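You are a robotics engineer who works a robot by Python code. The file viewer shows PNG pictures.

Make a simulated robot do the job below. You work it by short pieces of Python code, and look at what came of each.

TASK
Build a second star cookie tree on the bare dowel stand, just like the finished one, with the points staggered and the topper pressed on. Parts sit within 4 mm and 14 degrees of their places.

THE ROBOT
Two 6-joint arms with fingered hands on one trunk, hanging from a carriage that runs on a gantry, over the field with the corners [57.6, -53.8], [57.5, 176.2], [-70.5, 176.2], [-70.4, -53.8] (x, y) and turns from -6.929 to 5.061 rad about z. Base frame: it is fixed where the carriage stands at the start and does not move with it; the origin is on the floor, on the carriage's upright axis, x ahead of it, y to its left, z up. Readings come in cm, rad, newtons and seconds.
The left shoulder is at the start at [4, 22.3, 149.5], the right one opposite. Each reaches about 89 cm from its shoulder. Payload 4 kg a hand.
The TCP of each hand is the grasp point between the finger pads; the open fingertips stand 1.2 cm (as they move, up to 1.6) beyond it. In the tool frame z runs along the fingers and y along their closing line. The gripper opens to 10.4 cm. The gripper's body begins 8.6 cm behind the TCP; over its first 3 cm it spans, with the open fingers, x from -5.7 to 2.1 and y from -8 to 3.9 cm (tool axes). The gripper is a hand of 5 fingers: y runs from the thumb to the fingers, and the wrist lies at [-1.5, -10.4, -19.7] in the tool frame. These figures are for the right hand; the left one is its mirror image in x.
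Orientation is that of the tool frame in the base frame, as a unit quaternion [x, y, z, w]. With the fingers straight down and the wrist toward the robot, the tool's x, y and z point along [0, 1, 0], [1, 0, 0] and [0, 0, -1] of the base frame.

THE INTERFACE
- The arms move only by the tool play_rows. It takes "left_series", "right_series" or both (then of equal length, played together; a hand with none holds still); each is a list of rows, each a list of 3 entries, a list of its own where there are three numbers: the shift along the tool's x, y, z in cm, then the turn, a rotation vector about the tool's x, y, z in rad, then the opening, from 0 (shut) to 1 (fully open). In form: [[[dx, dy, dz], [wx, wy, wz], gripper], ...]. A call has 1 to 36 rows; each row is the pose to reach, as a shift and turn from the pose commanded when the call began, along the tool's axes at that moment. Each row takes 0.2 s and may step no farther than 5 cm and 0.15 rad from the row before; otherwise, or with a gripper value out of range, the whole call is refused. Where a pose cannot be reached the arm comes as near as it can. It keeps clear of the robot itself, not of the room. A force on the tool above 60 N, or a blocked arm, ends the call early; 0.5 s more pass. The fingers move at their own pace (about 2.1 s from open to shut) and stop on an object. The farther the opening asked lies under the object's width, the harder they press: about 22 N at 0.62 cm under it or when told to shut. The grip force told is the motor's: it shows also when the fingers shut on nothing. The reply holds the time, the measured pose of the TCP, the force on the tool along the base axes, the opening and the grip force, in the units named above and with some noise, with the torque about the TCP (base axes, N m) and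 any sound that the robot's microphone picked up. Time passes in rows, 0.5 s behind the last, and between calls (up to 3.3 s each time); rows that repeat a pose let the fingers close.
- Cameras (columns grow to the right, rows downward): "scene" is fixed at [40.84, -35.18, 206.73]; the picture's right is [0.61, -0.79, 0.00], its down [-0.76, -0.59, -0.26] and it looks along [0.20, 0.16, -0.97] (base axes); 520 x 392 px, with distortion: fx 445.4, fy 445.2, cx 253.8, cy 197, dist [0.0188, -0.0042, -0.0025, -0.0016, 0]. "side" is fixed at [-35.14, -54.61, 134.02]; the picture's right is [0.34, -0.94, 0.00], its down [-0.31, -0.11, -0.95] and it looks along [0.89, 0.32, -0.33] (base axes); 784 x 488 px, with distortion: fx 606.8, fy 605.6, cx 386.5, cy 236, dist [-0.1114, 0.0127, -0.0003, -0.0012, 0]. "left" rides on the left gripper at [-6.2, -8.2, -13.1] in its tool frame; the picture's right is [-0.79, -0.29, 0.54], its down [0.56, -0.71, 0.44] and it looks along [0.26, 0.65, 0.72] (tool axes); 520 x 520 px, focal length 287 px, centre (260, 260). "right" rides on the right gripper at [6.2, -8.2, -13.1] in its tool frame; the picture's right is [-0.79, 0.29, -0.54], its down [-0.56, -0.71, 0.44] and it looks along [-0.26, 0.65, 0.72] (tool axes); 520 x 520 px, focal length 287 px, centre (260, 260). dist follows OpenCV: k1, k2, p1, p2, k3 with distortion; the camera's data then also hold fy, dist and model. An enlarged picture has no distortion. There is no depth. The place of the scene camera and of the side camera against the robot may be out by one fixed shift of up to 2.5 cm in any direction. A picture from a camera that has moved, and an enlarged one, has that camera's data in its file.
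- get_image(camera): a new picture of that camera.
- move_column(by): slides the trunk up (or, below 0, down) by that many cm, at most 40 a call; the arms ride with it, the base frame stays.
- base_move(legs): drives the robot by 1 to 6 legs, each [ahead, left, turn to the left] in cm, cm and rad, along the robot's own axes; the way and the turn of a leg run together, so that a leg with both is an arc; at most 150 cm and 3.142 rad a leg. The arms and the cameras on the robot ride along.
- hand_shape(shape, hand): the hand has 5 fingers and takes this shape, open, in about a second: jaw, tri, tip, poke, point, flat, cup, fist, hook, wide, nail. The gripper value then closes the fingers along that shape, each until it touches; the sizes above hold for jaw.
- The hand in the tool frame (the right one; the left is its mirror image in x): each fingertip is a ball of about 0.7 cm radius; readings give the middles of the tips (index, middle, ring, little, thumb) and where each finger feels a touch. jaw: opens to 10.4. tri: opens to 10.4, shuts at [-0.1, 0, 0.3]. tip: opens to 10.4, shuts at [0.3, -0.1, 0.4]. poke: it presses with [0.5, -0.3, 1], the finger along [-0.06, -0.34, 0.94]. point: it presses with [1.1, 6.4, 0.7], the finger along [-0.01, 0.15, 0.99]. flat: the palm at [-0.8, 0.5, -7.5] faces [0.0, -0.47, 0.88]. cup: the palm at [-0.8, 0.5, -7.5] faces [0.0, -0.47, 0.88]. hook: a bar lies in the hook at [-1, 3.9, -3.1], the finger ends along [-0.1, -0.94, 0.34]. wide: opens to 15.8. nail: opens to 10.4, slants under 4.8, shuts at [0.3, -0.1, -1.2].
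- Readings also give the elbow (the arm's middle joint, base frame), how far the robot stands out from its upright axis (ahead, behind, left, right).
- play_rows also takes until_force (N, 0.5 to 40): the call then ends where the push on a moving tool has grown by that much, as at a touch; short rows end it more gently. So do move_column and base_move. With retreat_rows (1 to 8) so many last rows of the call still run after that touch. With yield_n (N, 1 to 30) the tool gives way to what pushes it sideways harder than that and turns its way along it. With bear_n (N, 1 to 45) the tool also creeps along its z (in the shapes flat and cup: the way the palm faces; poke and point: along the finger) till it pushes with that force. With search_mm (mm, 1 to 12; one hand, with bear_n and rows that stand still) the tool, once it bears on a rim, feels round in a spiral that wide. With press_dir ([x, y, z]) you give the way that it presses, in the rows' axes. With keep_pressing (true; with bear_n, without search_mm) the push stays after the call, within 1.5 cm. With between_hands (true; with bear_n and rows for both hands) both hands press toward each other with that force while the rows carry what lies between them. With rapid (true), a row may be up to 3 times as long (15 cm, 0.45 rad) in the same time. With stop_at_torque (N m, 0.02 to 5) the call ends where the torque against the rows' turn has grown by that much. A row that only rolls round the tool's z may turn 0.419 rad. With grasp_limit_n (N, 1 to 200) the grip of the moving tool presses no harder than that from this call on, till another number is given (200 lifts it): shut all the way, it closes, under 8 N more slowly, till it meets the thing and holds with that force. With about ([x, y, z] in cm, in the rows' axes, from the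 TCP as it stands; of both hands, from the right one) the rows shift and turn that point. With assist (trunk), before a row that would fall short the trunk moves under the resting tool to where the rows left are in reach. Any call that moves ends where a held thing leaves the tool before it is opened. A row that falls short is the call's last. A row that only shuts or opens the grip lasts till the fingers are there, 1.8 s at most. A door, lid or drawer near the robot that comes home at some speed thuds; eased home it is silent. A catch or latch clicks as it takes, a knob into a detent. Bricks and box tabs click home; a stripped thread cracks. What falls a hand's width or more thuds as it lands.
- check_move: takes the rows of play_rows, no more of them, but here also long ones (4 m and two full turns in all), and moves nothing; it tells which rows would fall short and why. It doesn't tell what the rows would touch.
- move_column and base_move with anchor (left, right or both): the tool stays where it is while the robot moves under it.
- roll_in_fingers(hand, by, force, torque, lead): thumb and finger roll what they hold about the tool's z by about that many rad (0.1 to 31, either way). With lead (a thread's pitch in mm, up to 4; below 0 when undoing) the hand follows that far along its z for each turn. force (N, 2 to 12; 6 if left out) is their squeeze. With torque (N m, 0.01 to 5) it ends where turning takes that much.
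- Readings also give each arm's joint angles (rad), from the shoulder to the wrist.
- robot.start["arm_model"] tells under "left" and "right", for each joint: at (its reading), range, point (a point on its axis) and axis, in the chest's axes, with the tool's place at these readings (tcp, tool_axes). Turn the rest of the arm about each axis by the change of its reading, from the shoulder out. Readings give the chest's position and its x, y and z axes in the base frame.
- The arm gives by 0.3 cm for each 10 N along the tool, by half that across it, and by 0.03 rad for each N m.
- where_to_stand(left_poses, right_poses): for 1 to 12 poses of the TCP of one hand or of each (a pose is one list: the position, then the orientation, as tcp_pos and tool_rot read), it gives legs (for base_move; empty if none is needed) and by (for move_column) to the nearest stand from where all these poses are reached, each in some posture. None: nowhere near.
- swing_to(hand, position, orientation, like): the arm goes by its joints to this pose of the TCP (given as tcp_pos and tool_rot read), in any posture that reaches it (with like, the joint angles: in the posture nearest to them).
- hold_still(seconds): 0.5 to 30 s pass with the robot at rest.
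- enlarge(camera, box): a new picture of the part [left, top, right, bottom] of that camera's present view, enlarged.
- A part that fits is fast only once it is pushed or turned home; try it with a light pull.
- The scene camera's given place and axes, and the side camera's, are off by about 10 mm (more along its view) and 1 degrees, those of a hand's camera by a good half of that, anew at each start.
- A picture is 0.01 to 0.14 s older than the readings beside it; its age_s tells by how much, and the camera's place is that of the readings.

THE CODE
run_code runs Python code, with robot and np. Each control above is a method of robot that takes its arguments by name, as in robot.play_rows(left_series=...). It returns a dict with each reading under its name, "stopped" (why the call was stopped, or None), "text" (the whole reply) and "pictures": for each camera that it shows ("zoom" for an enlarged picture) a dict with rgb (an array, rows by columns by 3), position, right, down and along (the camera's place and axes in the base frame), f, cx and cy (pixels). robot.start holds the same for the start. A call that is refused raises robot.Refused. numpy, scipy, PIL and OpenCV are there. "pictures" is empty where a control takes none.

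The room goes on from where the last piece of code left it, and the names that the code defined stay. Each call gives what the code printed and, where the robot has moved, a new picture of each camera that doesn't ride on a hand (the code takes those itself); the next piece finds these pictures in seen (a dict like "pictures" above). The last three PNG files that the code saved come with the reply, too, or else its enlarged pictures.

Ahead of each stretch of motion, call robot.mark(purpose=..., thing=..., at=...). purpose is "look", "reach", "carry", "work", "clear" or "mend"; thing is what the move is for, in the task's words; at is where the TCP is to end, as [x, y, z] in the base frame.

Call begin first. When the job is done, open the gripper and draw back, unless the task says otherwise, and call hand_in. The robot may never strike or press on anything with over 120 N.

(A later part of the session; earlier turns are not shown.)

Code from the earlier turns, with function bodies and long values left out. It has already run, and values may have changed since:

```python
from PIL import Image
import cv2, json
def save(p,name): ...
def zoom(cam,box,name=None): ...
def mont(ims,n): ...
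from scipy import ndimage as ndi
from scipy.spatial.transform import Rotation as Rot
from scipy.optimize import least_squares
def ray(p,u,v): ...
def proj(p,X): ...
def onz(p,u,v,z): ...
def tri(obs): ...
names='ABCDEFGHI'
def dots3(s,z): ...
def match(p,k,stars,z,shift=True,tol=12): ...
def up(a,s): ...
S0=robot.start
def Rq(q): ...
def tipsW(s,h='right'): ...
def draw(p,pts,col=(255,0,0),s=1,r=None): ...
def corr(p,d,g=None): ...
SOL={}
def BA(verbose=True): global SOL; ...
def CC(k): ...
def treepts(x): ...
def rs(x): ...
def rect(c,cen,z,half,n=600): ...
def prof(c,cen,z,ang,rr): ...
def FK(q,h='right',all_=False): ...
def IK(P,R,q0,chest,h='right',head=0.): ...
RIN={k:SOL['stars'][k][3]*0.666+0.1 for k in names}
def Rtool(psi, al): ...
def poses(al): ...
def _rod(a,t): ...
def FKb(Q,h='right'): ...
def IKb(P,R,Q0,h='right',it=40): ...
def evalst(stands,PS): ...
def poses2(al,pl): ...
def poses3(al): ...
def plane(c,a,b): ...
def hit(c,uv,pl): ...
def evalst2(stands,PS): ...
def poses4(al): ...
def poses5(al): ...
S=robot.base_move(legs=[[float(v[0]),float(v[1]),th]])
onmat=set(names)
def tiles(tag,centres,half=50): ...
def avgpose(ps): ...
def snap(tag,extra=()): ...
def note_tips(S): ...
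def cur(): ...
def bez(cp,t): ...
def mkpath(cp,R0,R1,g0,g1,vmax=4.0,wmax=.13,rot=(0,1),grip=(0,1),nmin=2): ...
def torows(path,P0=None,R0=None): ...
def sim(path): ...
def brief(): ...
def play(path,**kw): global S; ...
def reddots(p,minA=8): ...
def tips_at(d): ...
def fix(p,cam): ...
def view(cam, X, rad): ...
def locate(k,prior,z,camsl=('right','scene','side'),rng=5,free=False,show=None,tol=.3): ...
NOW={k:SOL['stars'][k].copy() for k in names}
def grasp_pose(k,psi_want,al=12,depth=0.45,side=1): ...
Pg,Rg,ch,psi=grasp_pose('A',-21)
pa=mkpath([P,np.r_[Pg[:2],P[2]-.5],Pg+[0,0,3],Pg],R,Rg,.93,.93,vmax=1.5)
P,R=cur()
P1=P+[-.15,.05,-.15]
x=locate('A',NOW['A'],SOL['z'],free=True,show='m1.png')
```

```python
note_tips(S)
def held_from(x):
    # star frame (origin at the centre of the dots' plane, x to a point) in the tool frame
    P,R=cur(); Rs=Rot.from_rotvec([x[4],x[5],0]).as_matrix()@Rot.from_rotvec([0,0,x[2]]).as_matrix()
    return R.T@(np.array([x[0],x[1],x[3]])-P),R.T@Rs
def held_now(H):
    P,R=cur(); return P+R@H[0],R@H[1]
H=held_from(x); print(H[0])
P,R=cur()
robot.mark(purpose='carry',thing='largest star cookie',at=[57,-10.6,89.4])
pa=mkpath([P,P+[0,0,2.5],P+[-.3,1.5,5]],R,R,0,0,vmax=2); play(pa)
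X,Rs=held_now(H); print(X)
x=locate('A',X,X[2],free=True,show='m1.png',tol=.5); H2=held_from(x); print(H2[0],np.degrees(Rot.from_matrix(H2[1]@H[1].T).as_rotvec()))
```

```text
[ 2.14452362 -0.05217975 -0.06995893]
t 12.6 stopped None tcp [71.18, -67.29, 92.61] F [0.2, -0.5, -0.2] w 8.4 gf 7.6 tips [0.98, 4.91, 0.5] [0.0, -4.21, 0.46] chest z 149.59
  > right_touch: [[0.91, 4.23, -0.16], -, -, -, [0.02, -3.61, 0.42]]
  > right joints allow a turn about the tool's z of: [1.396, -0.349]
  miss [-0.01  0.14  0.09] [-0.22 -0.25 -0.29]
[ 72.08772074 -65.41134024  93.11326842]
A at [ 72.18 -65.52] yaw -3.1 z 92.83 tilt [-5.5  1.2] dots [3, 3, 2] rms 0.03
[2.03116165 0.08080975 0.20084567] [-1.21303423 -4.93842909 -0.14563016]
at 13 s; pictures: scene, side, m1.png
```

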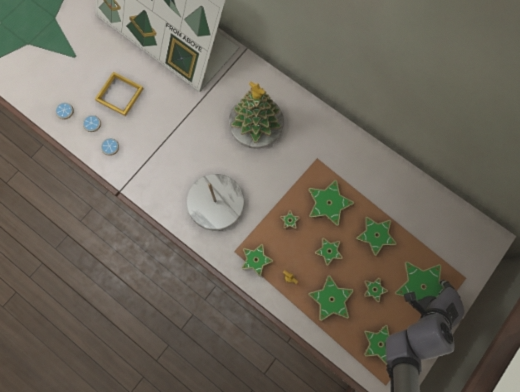

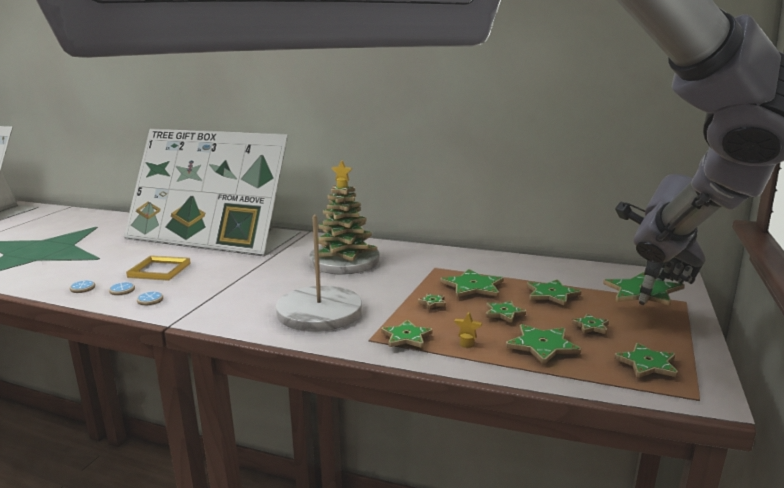

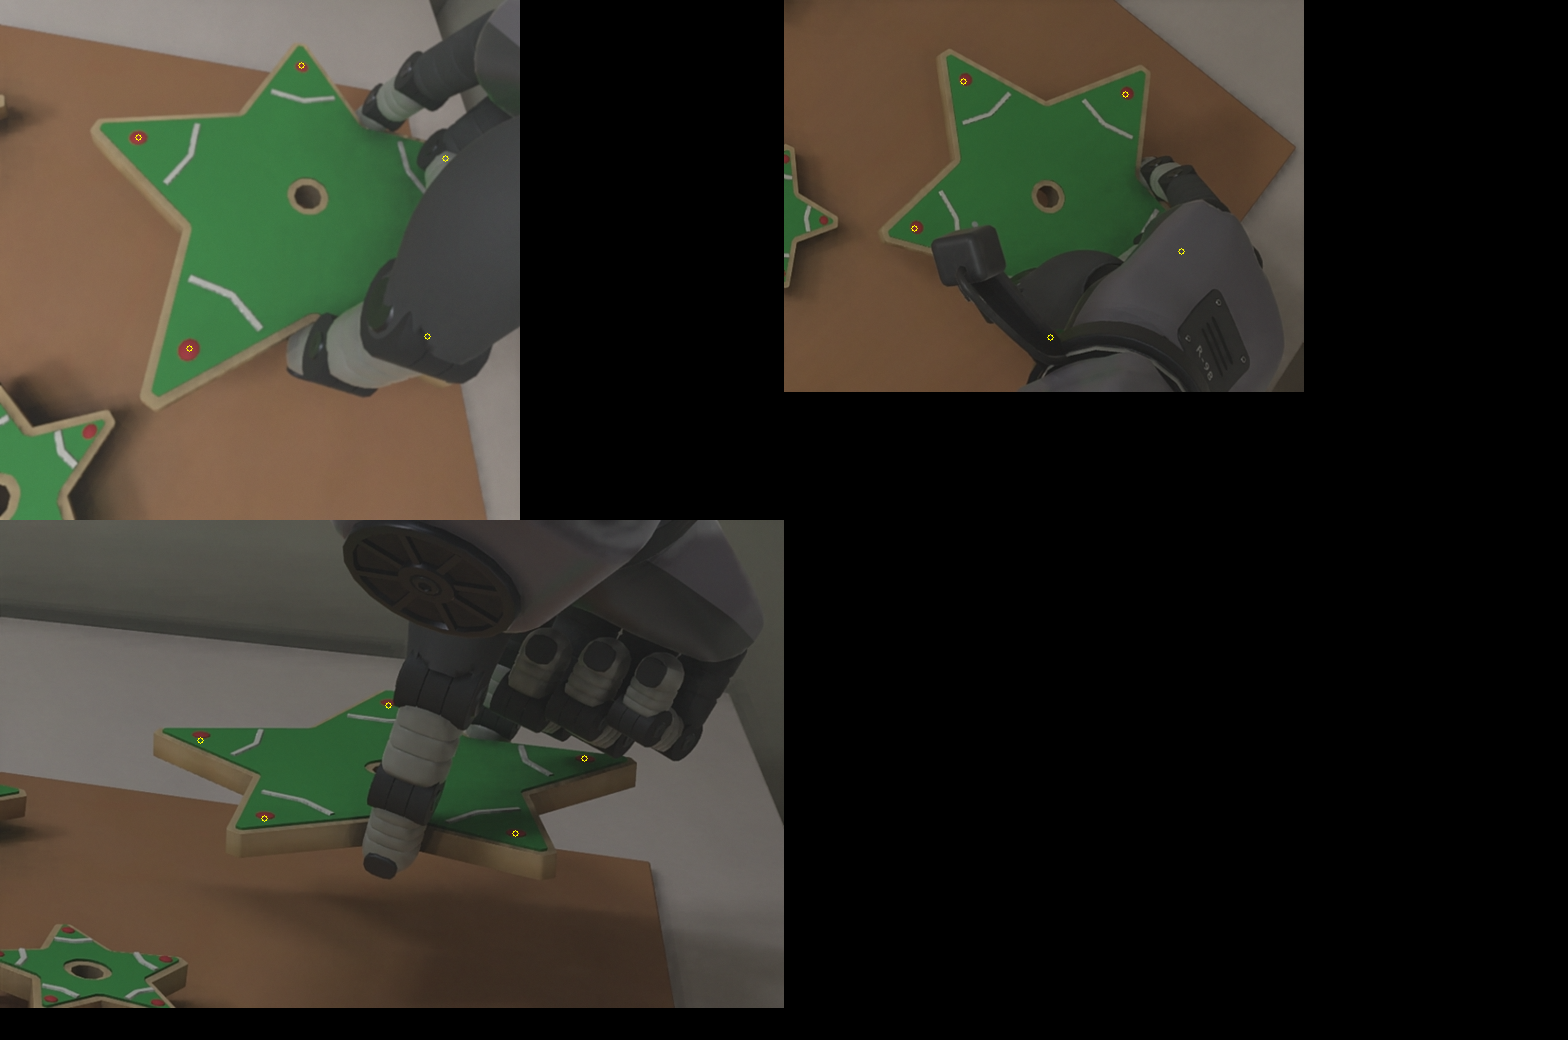

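```python
def ring_edge(c,X,Rs,r0=.73):
    # points on the inner edge of the green icing around the hole
    out=[]
    for a in np.linspace(0,2*np.pi,24,endpoint=False):
        rr=np.linspace(.52,1.05,54); W_=X+(np.stack([rr*np.cos(a),rr*np.sin(a),0*rr-.04],1))@Rs.T
        q=proj(c,W_)-.5
        if q.min()<1 or q[:,0].max()>c['rgb'].shape[1]-2 or q[:,1].max()>c['rgb'].shape[0]-2: continue
        v=np.stack([ndi.map_coordinates(c['rgb'][...,j].astype(float),[q[:,1],q[:,0]],order=1) for j in range(3)],1)
        g=(v[:,1]-v[:,0])/(v[:,1]+v[:,0]+1)
        if g[-4:].mean()<.2 or g[:5].min()>0: continue
        j=np.nonzero(g<.12)[0].max()
        if j<len(rr)-3: out.append(q[j]+.5+(q[j+1]-q[j])*(.12-g[j])/(g[j+1]-g[j]))
    return np.array(out).reshape(-1,2)
def fit_star(k,X,Rs,camsl=('right','scene','side'),show=None,rad=1.6,tol0=.9):
    r=SOL['stars'][k][3]; L=dots3([0,0,0,r],0)
    cs=[view(c,X,r+rad) for c in camsl]; ds=[reddots(c)[:,:2]+.5 for c in cs]
    P0,_=cur(); x=np.zeros(13); x[12]=.73
    def pose(x): return X+x[:3],Rot.from_rotvec(x[3:6]).as_matrix()@Rs
    def cam(i,x):
        c=cs[i]
        if camsl[i]!='right': return c
        q=dict(c); Rr=Rot.from_rotvec(x[9:12]).as_matrix(); q['position']=P0+x[6:9]+Rr@(c['position']-P0)
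        for a in ('right','down','along'): q[a]=Rr@c[a]
        return q
    for it,tol in enumerate((tol0,.5,.25,.15)):
        Xs,R_=pose(x); W_=Xs+L@R_.T; M=[]; E={}
        for i in range(len(cs)):
            c=cam(i,x)
            for j in range(5):
                if not len(ds[i]): continue
                D=np.linalg.norm(ds[i]-proj(c,W_[j]),axis=1)*((W_[j]-c['position'])@c['along'])/c['f']
                if D.min()<tol: M.append((i,j,ds[i][D.argmin()]))
            if it>=2 and camsl[i]!='side': E[i]=ring_edge(c,Xs,R_)
        def rs(x):
            Xs,R_=pose(x); W_=Xs+L@R_.T; out=[]; C=[cam(i,x) for i in range(len(cs))]
            for i,j,uv in M:
                c=C[i]; out+=list((proj(c,W_[j])-uv)*((W_[j]-c['position'])@c['along'])/c['f']/(.012 if camsl[i]=='right' else .02))
            for i,e in E.items():
                if len(e)<10: continue
                c=C[i]; d=np.array([ray(c,*uv) for uv in e]); n=R_[:,2]
                Y=c['position']+d*(((Xs-.07*n-c['position'])@n)/(d@n))[:,None]-(Xs-.07*n)
                out+=list((np.linalg.norm(Y,axis=1)-x[12])/.06)
            return np.r_[out,x[:3]/1.,x[3:6]/.15,x[6:9]/.1,x[9:12]/.004,(x[12]-.73)/.03]
        o=least_squares(rs,x,loss='soft_l1',f_scale=2); x=o.x
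    Xs,R_=pose(x); sd=np.sqrt(np.diag(np.linalg.inv(o.jac.T@o.jac)))
    n=R_[:,2]; yaw=np.degrees(np.arctan2(R_[1,0],R_[0,0]))
    print(k,'at',np.round(Xs,2),'+-',np.round(sd[:3],2),'yaw %.1f'%((yaw+18)%72-18),'normal deg',np.round(np.degrees(n[:2]),1),'dots',[sum(m[0]==i for m in M) for i in range(len(cs))],'ring',[len(e) for e in E.values()],'hand off',np.round(x[6:9],2),'rms %.1f'%np.sqrt((o.fun**2).mean()))
    if show: Image.fromarray(mont([cv2.copyMakeBorder(draw(cam(i,x),list(Xs+L@R_.T)+[Xs],col=(255,255,0)),0,520-cc['rgb'].shape[0],0,784-cc['rgb'].shape[1],0) for i,cc in enumerate(cs)],2)).save(show)
    return Xs,R_
def held_of(Xs,Rs):
    P,R=cur(); return R.T@(Xs-P),R.T@Rs
Xs,Rs=fit_star('A',*held_now(H2)); H=held_of(Xs,Rs)
# where the dowel is now
def dowel(show=None):
    D=SOL['pts']['dtip']; out=[]
    c=view('side',D-[0,0,6],9); n_=np.cross([0,0,1],D-c['position']); an=np.arctan2(n_[1],n_[0]); rr=np.linspace(-1.2,1.2,241)
    for z in (104.2,103.3,100,96,93.5):
        pr=prof(c,D[:2],z,an,rr); s=(pr[:,0]-pr[:,2])/(pr.sum(1)); m=s>0.085
        out.append(np.round([rr[m].min(),rr[m].max()],2).tolist() if m.any() else None)
    print('dowel edges in side view',out)
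    if show:
        c2=view('scene',D-[0,0,8],9)
        pts=[D,SOL['pts']['dbase']]
        Image.fromarray(np.hstack([draw(c,pts,r=.39),cv2.copyMakeBorder(draw(c2,pts,r=.39),0,96,0,0,0)])).save(show)
dowel('m1.png')
def place_pose(H,yaw,zdot,psi_want,xy=None):
    xy=SOL['pts']['dtip'][:2] if xy is None else xy; best=None
    for j in range(-5,5):
        Rs=Rot.from_rotvec([0,0,np.radians(yaw+72*j)]).as_matrix(); R=Rs@H[1].T
        psi=np.degrees(np.arctan2(R[1,1],R[0,1])); e=abs((psi-psi_want+180)%360-180)
        if best is None or e<best[0]: best=(e,np.r_[xy,zdot]-R@H[0],R)
    return best[1],best[2]
Ph,Rh=place_pose(H,0.16,108.3,-20); P,R=cur(); print(Ph,'lean',np.degrees(np.arcsin(Rh[2,0])))
def carry_path(P,R,Ph,Rh,up=12,vmax=4.0):
    d=(P-Ph)*[1,1,0]; d/=np.linalg.norm(d)
    return mkpath([P,P+[0,0,up]-2*d,Ph+20*d+[0,0,6],Ph+[0,0,6],Ph+[0,0,4],Ph],R,Rh,0,0,vmax=vmax,rot=(.08,.85))
pa=carry_path(P,R,Ph,Rh,up=5); sim(pa); print(np.round([p[0] for p in pa],1)[::2]); print(robot.check_move(right_series=torows(pa))['text'])
Pe,Re=place_pose(H,0.16,89.9,-20); print(robot.check_move(right_series=torows([pa[-1],(Pe,Re,0)]))['text'])
```

```text
A at [ 72.27 -65.54  92.87] +- [0.01 0.01 0.01] yaw -3.1 normal deg [0.9 4.6] dots [3, 3, 4] ring [24, 24] hand off [ 0.12 -0.01  0.11] rms 0.3
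dowel edges in side view [[-0.38, 0.41], [-0.38, 0.41], [-1.2, 0.39], [-0.36, 0.38], [-0.37, 0.37]]
[ 56.4548021  -10.5499492  107.88380985] lean 16.17044658857934
rows 23 err 0.00 margin 0.12 sv 5.5 elbow y -73.5 max dq 0.15
[[ 71.  -66.8  93.4]
 [ 70.4 -64.2  95.5]
 [ 69.3 -59.9  98. ]
 [ 67.8 -54.4 100.8]
 [ 66.2 -48.  103.5]
 [ 64.4 -41.  106.1]
 [ 62.5 -33.8 108.4]
 [ 60.7 -26.8 110.2]
 [ 59.  -20.4 111.4]
 [ 57.6 -14.8 111.6]
 [ 56.6 -11.  110.2]
 [ 56.5 -10.5 107.9]]
right hand would fall short: row 19, 20, 21, 22, 23 (row 19: the arm would meet the robot's body; short by 1.0 cm and 0.0 rad; another posture of the arm reaches the last pose; with assist the robot looks for a place from which the rows are in reach)
right fingertips at the last pose, as now bent (base frame): [[61.1, -11.8, 107.7], [54.9, -13.1, 113.4], [54.0, -14.7, 113.5], [53.1, -16.1, 113.6], [52.4, -9.0, 107.7]]
right hand would fall short: row 1, 2 (row 1: the arm would meet the robot's body; short by 4.6 cm and 0.0 rad; another posture of the arm reaches the last pose; with assist the robot looks for a place from which the rows are in reach)
right fingertips at the last pose, as now bent (base frame): [[61.1, -11.7, 89.3], [55.0, -13.1, 95.0], [54.1, -14.6, 95.1], [53.1, -16.1, 95.2], [52.4, -9.0, 89.3]]
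at 13 s; pictures: scene, side, m1.png
```

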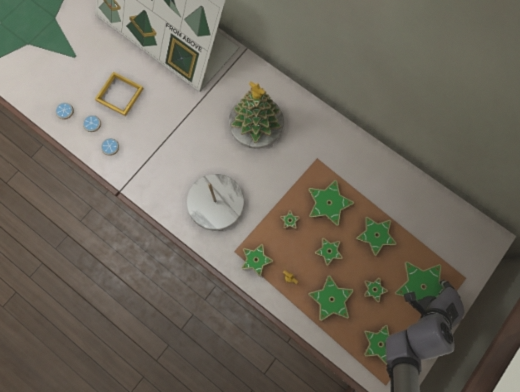

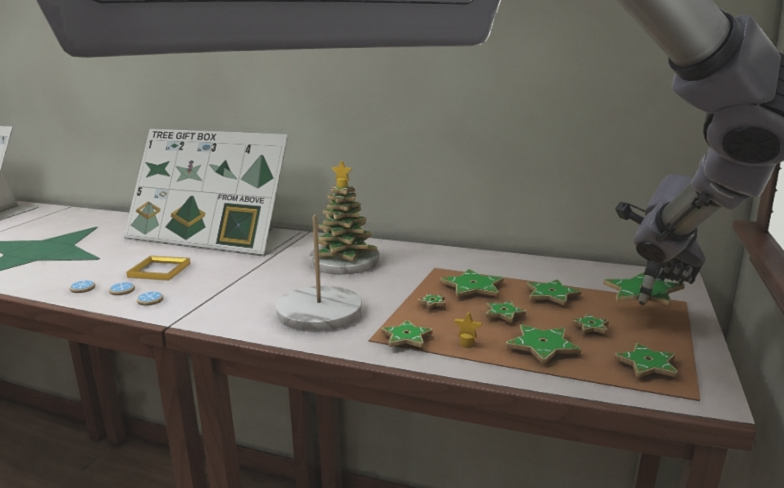

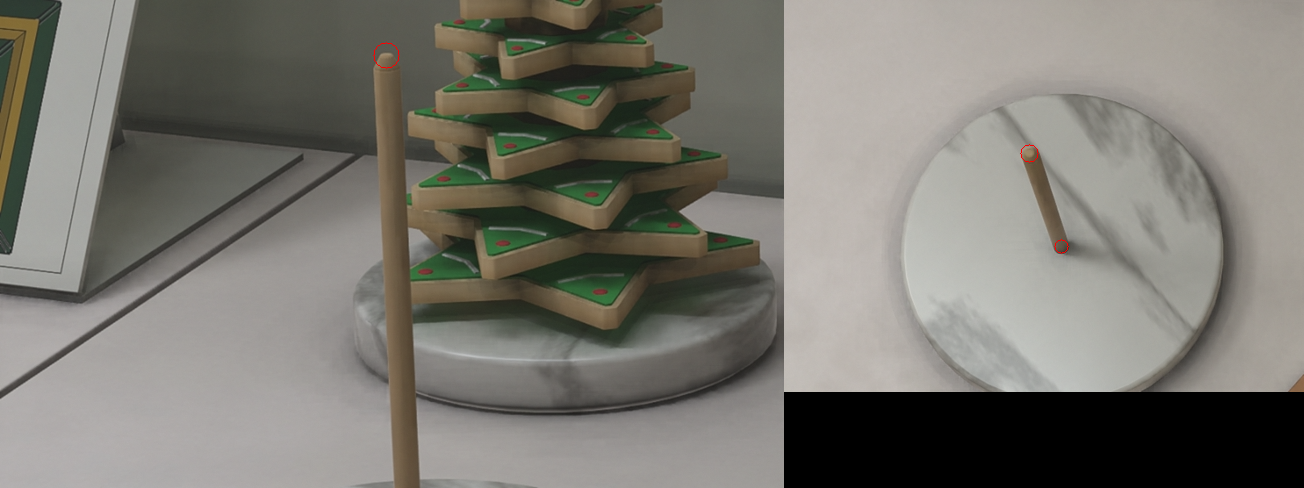

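```python
def chk(path):
    t=robot.check_move(right_series=torows(path))['text'].split('\n')[0]; return t
for yaw,ps in ((.16,50),(36.16,14),(36.16,86)):
    Ph,Rh=place_pose(H,yaw,108.3,ps); Pe,Re=place_pose(H,yaw,89.9,ps)
    pa=carry_path(P,R,Ph,Rh,up=5); sim(pa); print(ps,chk(pa+[(Pe,Re,0)]))
for al in (0,15,25,35):
    print('topper',al,chk([(np.array([57.4,-8.8,110]),Rtool(-3,al),0),(np.array([57.4,-8.8,106]),Rtool(-3,al),0)]))
```

```text
rows 23 err 0.00 margin 0.38 sv 2.4 elbow y -73.9 max dq 0.25
50 every row is in reach
rows 23 err 0.00 margin 0.31 sv 4.0 elbow y -73.8 max dq 0.16
14 every row is in reach
rows 27 err 0.00 margin 0.36 sv 1.8 elbow y -73.9 max dq 0.33
86 right hand would fall short: row 28 (row 28: the arm is stretched; short by 1.3 cm and 0.0 rad; the last pose is in reach with the trunk moved by -10.0 cm; with assist the robot looks for a place from which the rows are in reach)
topper 0 right hand would fall short: row 1, 2 (row 1: the arm would meet the robot's body; short by 4.0 cm and 0.035 rad; another posture of the arm reaches the last pose; with assist the robot looks for a place from which the rows are in reach)
topper 15 right hand would fall short: row 1, 2 (row 1: the arm would meet the robot's body; short by 2.1 cm and 0.017 rad; the last pose is in reach with the trunk moved by 5.0 cm; with assist the robot looks for a place from which the rows are in reach)
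topper 25 every row is in reach
topper 35 every row is in reach
at 13 s; pictures: scene, side
```

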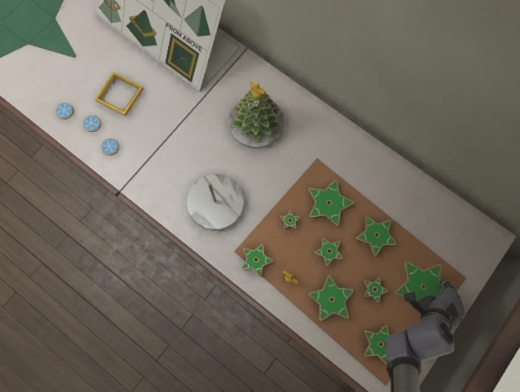

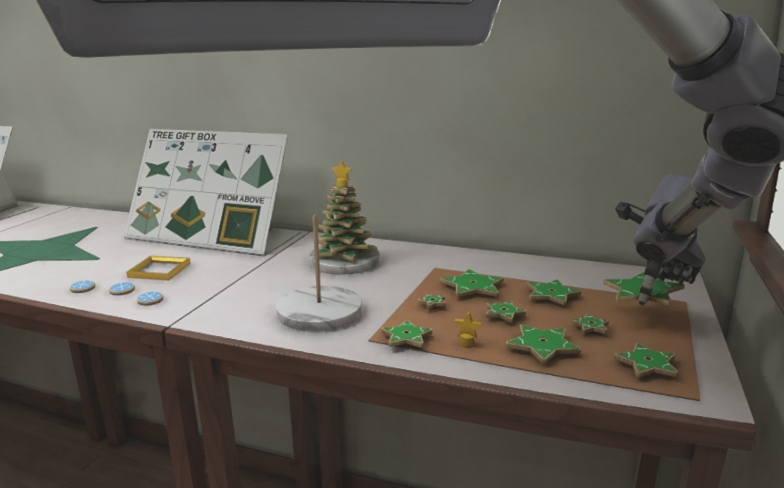

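```python
CMD=[cur()[0]-np.array([-.02,.1,.04]),cur()[1]]
def torows(path):
    P0,R0=CMD
    return [[(R0.T@(P-P0)).round(4).tolist(),Rot.from_matrix(R0.T@R).as_rotvec().round(5).tolist(),float(round(g,4))] for P,R,g in path]
def play(path,**kw):
    global S
    S=robot.play_rows(right_series=torows(path),**kw); brief()
    P,R=cur(); e=Rot.from_matrix(R@path[-1][1].T).as_rotvec(); d=P-path[-1][0]
    print('  miss',np.round(d,2),np.round(np.degrees(e),2))
    if S['stopped'] or np.linalg.norm(d)>.6: CMD[:]=[P,R]
    else: CMD[:]=[path[-1][0]+.25*d,Rot.from_rotvec(.3*e).as_matrix()@path[-1][1]]
def carry_path(P,R,Ph,Rh,up=12,vmax=4.0,rot=(.2,.88)):
    d=(P-Ph)*[1,1,0]; L=np.linalg.norm(d); d/=L
    return mkpath([P,P+[0,0,up]-2*d,Ph+min(20,.6*L)*d+[0,0,6],Ph+[0,0,6],Ph+[0,0,4],Ph],R,Rh,0,0,vmax=vmax,rot=rot)
Ph,Rh=place_pose(H,.16,108.3,50)
pa=carry_path(*CMD,Ph,Rh,up=5); sim(pa)
robot.mark(purpose='carry',thing='largest star cookie',at=np.round(place_pose(H,.16,89.9,50)[0],1).tolist())
play(pa,grasp_limit_n=12)
Xs,Rs=fit_star('A',*held_now(H),show='m1.png'); H=held_of(Xs,Rs); dowel(); print(SOL['pts']['dtip'],H[0])
```

```text
rows 23 err 0.00 margin 0.49 sv 4.2 elbow y -73.3 max dq 0.22
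t 17.6 stopped None tcp [58.45, -10.43, 107.99] F [-1.4, -1.1, -0.2] w 7.87 gf 11.9 tips [0.99, 4.82, 0.52] [-0.05, -4.11, 0.26] chest z 149.59
  > right_touch: [[0.96, 4.44, 0.16], -, -, -, [0.01, -3.56, 0.26]]
  > right joints allow a turn about the tool's z of: [2.094, -1.745]
  miss [-0.38 -0.17  0.11] [ 0.09 -0.07  0.11]
A at [ 57.    -8.98 108.52] +- [0.01 0.01 0.01] yaw 0.5 normal deg [-0.6  0.1] dots [3, 2, 4] ring [24, 24] hand off [-0.13 -0.02 -0.03] rms 0.3
dowel edges in side view [[-0.37, 0.39], [-0.37, 0.39], [-1.2, 0.39], [-0.36, 0.38], [-0.37, 0.37]]
[ 57.44421587  -8.76719593 104.97452115] [2.11040077 0.10204931 0.05800363]
at 18 s; pictures: scene, side, m1.png
```

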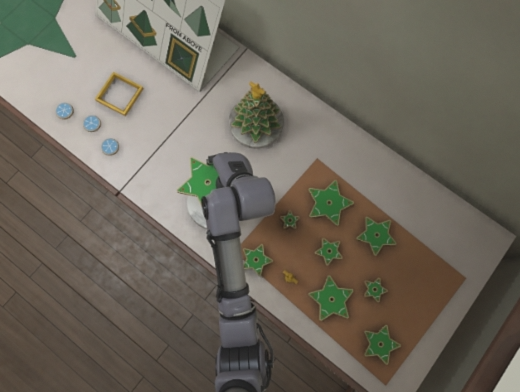

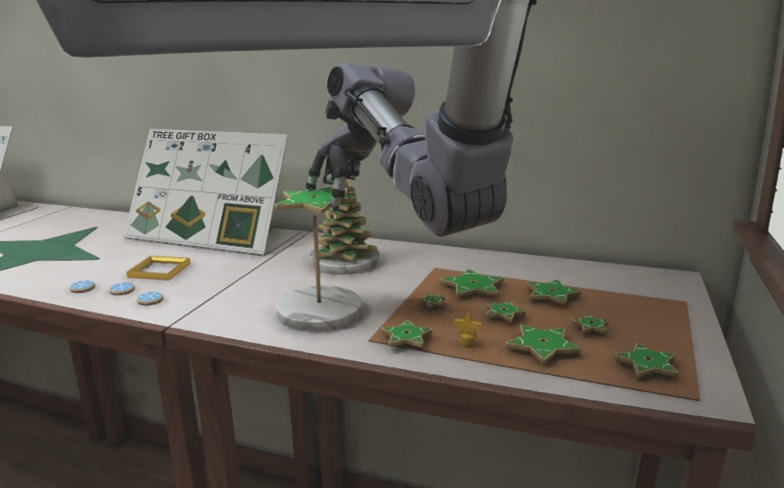

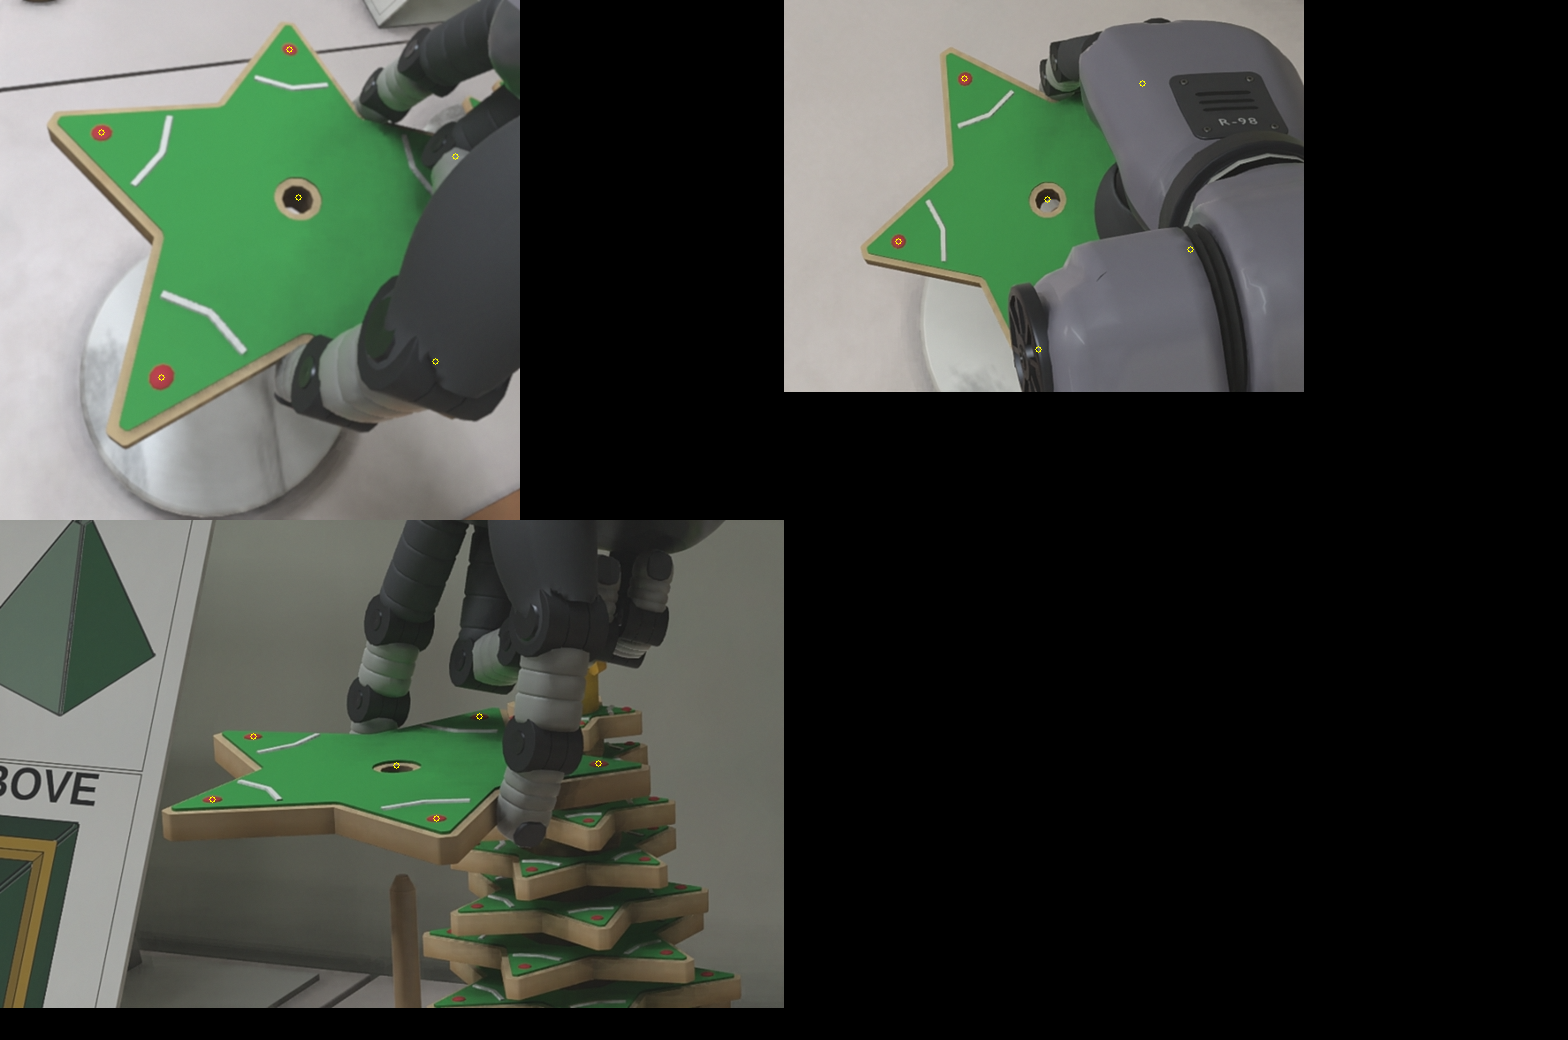

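```python
CMD[0]=cur()[0].copy()
DXY=SOL['pts']['dtip'][:2].copy()
def cmd_for(Xs,Rs,zdot,yaw,level=1.0):
    # commanded pose that takes the star from its seen pose to the dowel's axis at that height
    y0=np.degrees(np.arctan2(Rs[1,0],Rs[0,0])); yt=yaw+72*np.round((y0-yaw)/72)
    dR=Rot.from_rotvec(level*Rot.from_matrix(Rot.from_rotvec([0,0,np.radians(yt)]).as_matrix()@Rs.T).as_rotvec()).as_matrix()
    P,R=cur(); Pn=np.r_[DXY,zdot]+dR@(P-Xs)
    return CMD[0]+(Pn-P),dR@CMD[1]
P1,R1=cmd_for(Xs,Rs,107.3,.16)
pa=mkpath([CMD[0],np.r_[P1[:2],CMD[0][2]-.3],P1],CMD[1],R1,0,0,vmax=.6); play(pa)
Xs,Rs=fit_star('A',*held_now(H)); H=held_of(Xs,Rs); print(Xs[:2]-DXY)
```

```text
t 18.8 stopped None tcp [59.02, -10.2, 106.88] F [0.0, 0.2, 0.3] w 7.87 gf 12.3 tips [0.99, 4.82, 0.52] [-0.05, -4.11, 0.26] chest z 149.59
  > right_touch: [[0.94, 4.42, 0.11], -, -, -, [0.04, -3.58, 0.38]]
  > right joints allow a turn about the tool's z of: [2.443, -1.571]
  miss [0.14 0.02 0.13] [ 0.21 -0.29  0.52]
A at [ 57.48  -8.73 107.33] +- [0.01 0.01 0.01] yaw 0.5 normal deg [-0.3 -0.3] dots [3, 2, 4] ring [24, 24] hand off [-0.02  0.01  0.04] rms 0.2
[0.036745   0.03441766]
at 19 s; pictures: scene, side, 166_zoom.png, 167_zoom.png, 168_zoom.png
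```

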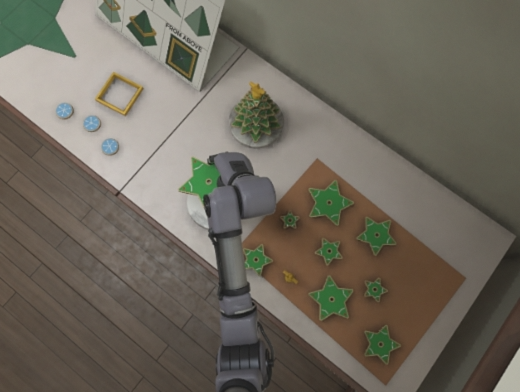

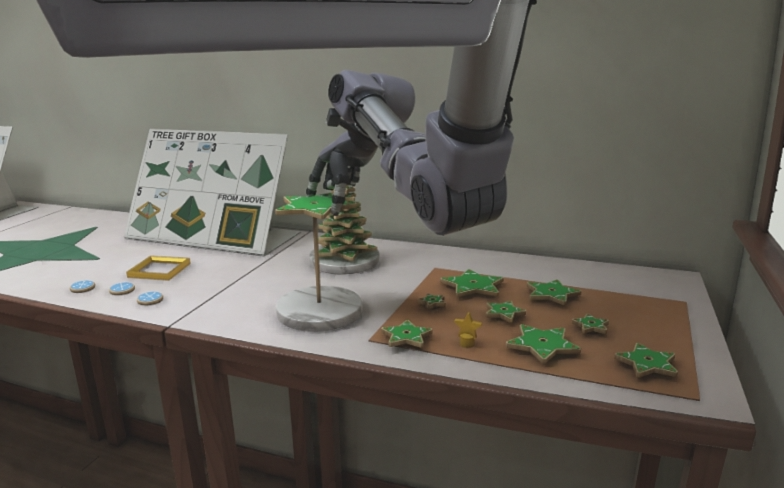

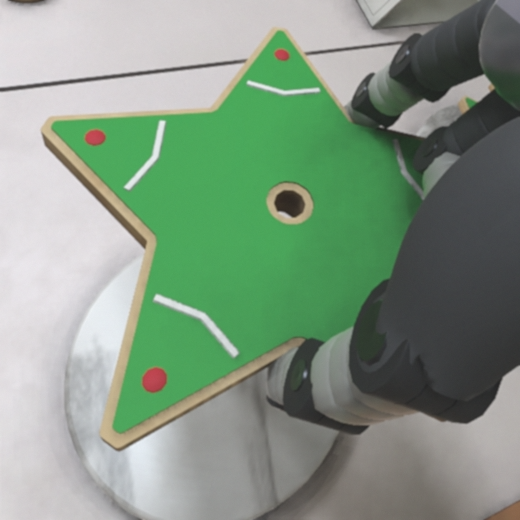

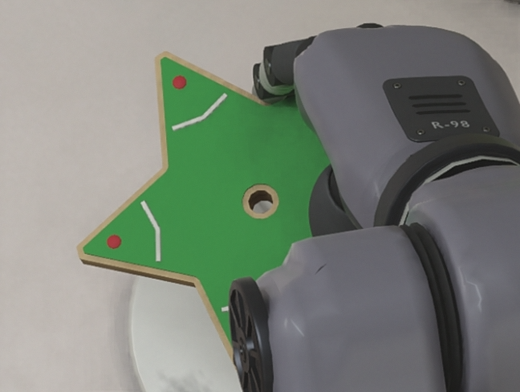

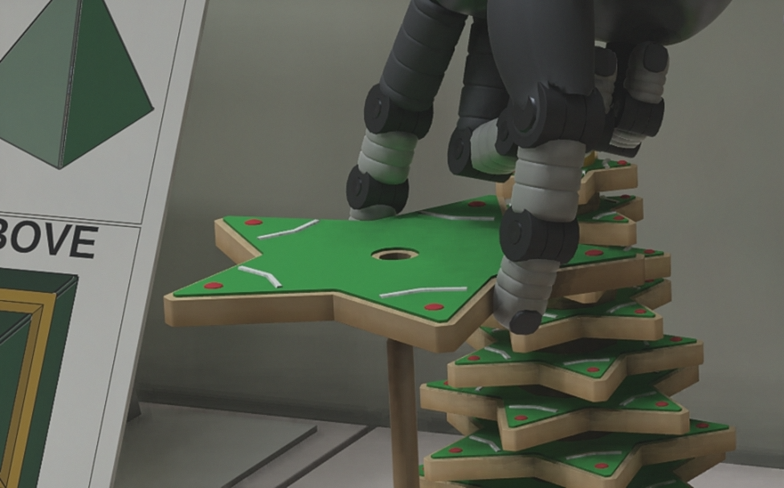

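```python
def line(P1,R1,g=0,step=.5):
    P0,R0=CMD; n=int(max(2,np.ceil(np.linalg.norm(P1-P0)/step))); rv=Rot.from_matrix(R0.T@R1).as_rotvec()
    return [(P0+(P1-P0)*i/n,R0@Rot.from_rotvec(rv*i/n).as_matrix(),g) for i in range(1,n+1)]
P1,R1=cmd_for(Xs,Rs,101,.16,level=.5)
play(line(P1,R1),until_force=4)
Xs,Rs=fit_star('A',*held_now(H),show='m1.png'); H=held_of(Xs,Rs); print(Xs[:2]-DXY,H[0]); dowel()
```

```text
t 21.8 stopped None tcp [58.94, -10.17, 100.4] F [-0.4, -0.3, -1.0] w 7.94 gf 12.2 tips [0.99, 4.82, 0.52] [-0.15, -4.0, 0.27] chest z 149.59
  > right_touch: [[1.0, 4.47, 0.22], -, -, -, [-0.01, -3.48, 0.33]]
  > right joints allow a turn about the tool's z of: [2.094, -1.222]
  miss [ 0.07  0.09 -0.05] [ 0.04 -0.25  0.29]
A at [ 57.47  -8.76 100.87] +- [0.01 0.01 0.01] yaw 0.5 normal deg [-0.7 -0.1] dots [3, 2, 4] ring [19, 20] hand off [-0.08 -0.05 -0.06] rms 0.3
[0.02261643 0.00261581] [2.08525044 0.04778623 0.12816778]
dowel edges in side view [[-0.36, 0.39], [-0.36, 0.43], None, [-0.36, 0.37], [-0.37, 0.36]]
at 22 s; pictures: scene, side, m1.png
```

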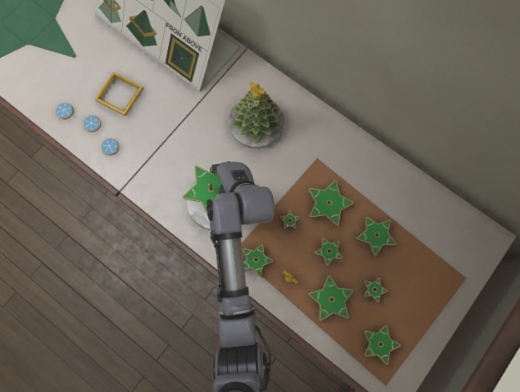

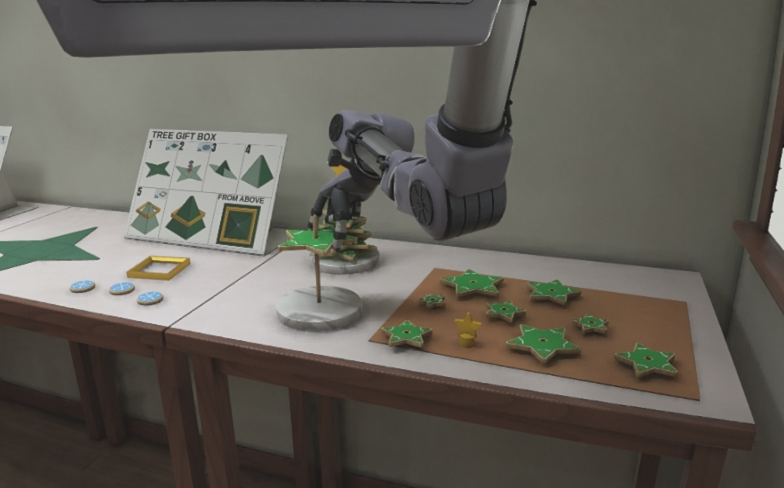

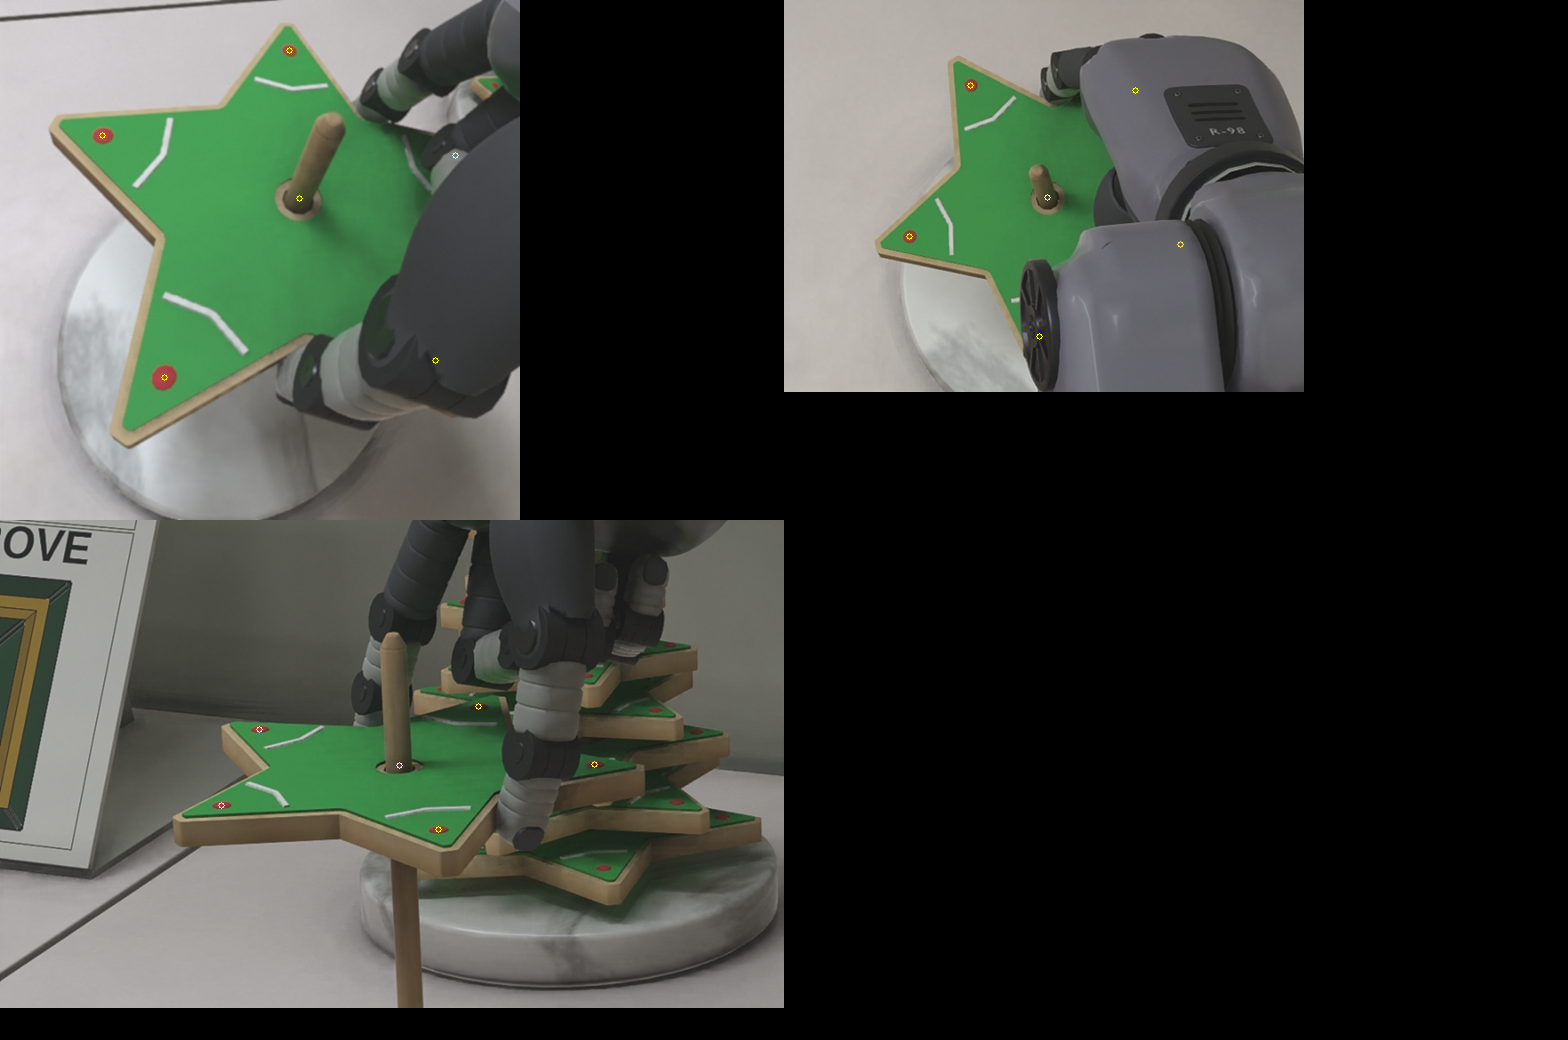

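```python
Z1=89.89; PITCH=1.708
P1,R1=cmd_for(Xs,Rs,Z1-.03,.16,level=.5)
play(line(P1,R1),until_force=4)
Xs,Rs=fit_star('A',*held_now(H),show='m1.png'); H=held_of(Xs,Rs); print(Xs[:2]-DXY,H[0]); dowel()
```

```text
t 26.9 stopped None tcp [58.73, -10.21, 89.59] F [0.1, 0.2, -0.5] w 8.04 gf 12.8 tips [0.99, 4.82, 0.52] [-0.01, -4.06, 0.35] chest z 149.59
  > right_touch: [[0.93, 4.32, 0.11], -, -, -, [0.11, -3.65, 0.4]]
  > right joints allow a turn about the tool's z of: [1.571, -0.524]
  miss [-0.13  0.03  0.17] [-0.13 -0.04  0.19]
A at [57.38 -8.77 89.96] +- [0.01 0.01 0.01] yaw -0.2 normal deg [-0.8  0.2] dots [3, 2, 5] ring [19, 19] hand off [-0.15 -0.04 -0.07] rms 0.5
[-0.0690654  -0.00525399] [1.99338241 0.1438594  0.21005013]
dowel edges in side view [[-0.37, 0.42], [-0.37, 0.41], [-1.2, 0.39], [-0.37, 0.38], [-0.38, 0.37]]
at 27 s; pictures: scene, side, m1.png
```

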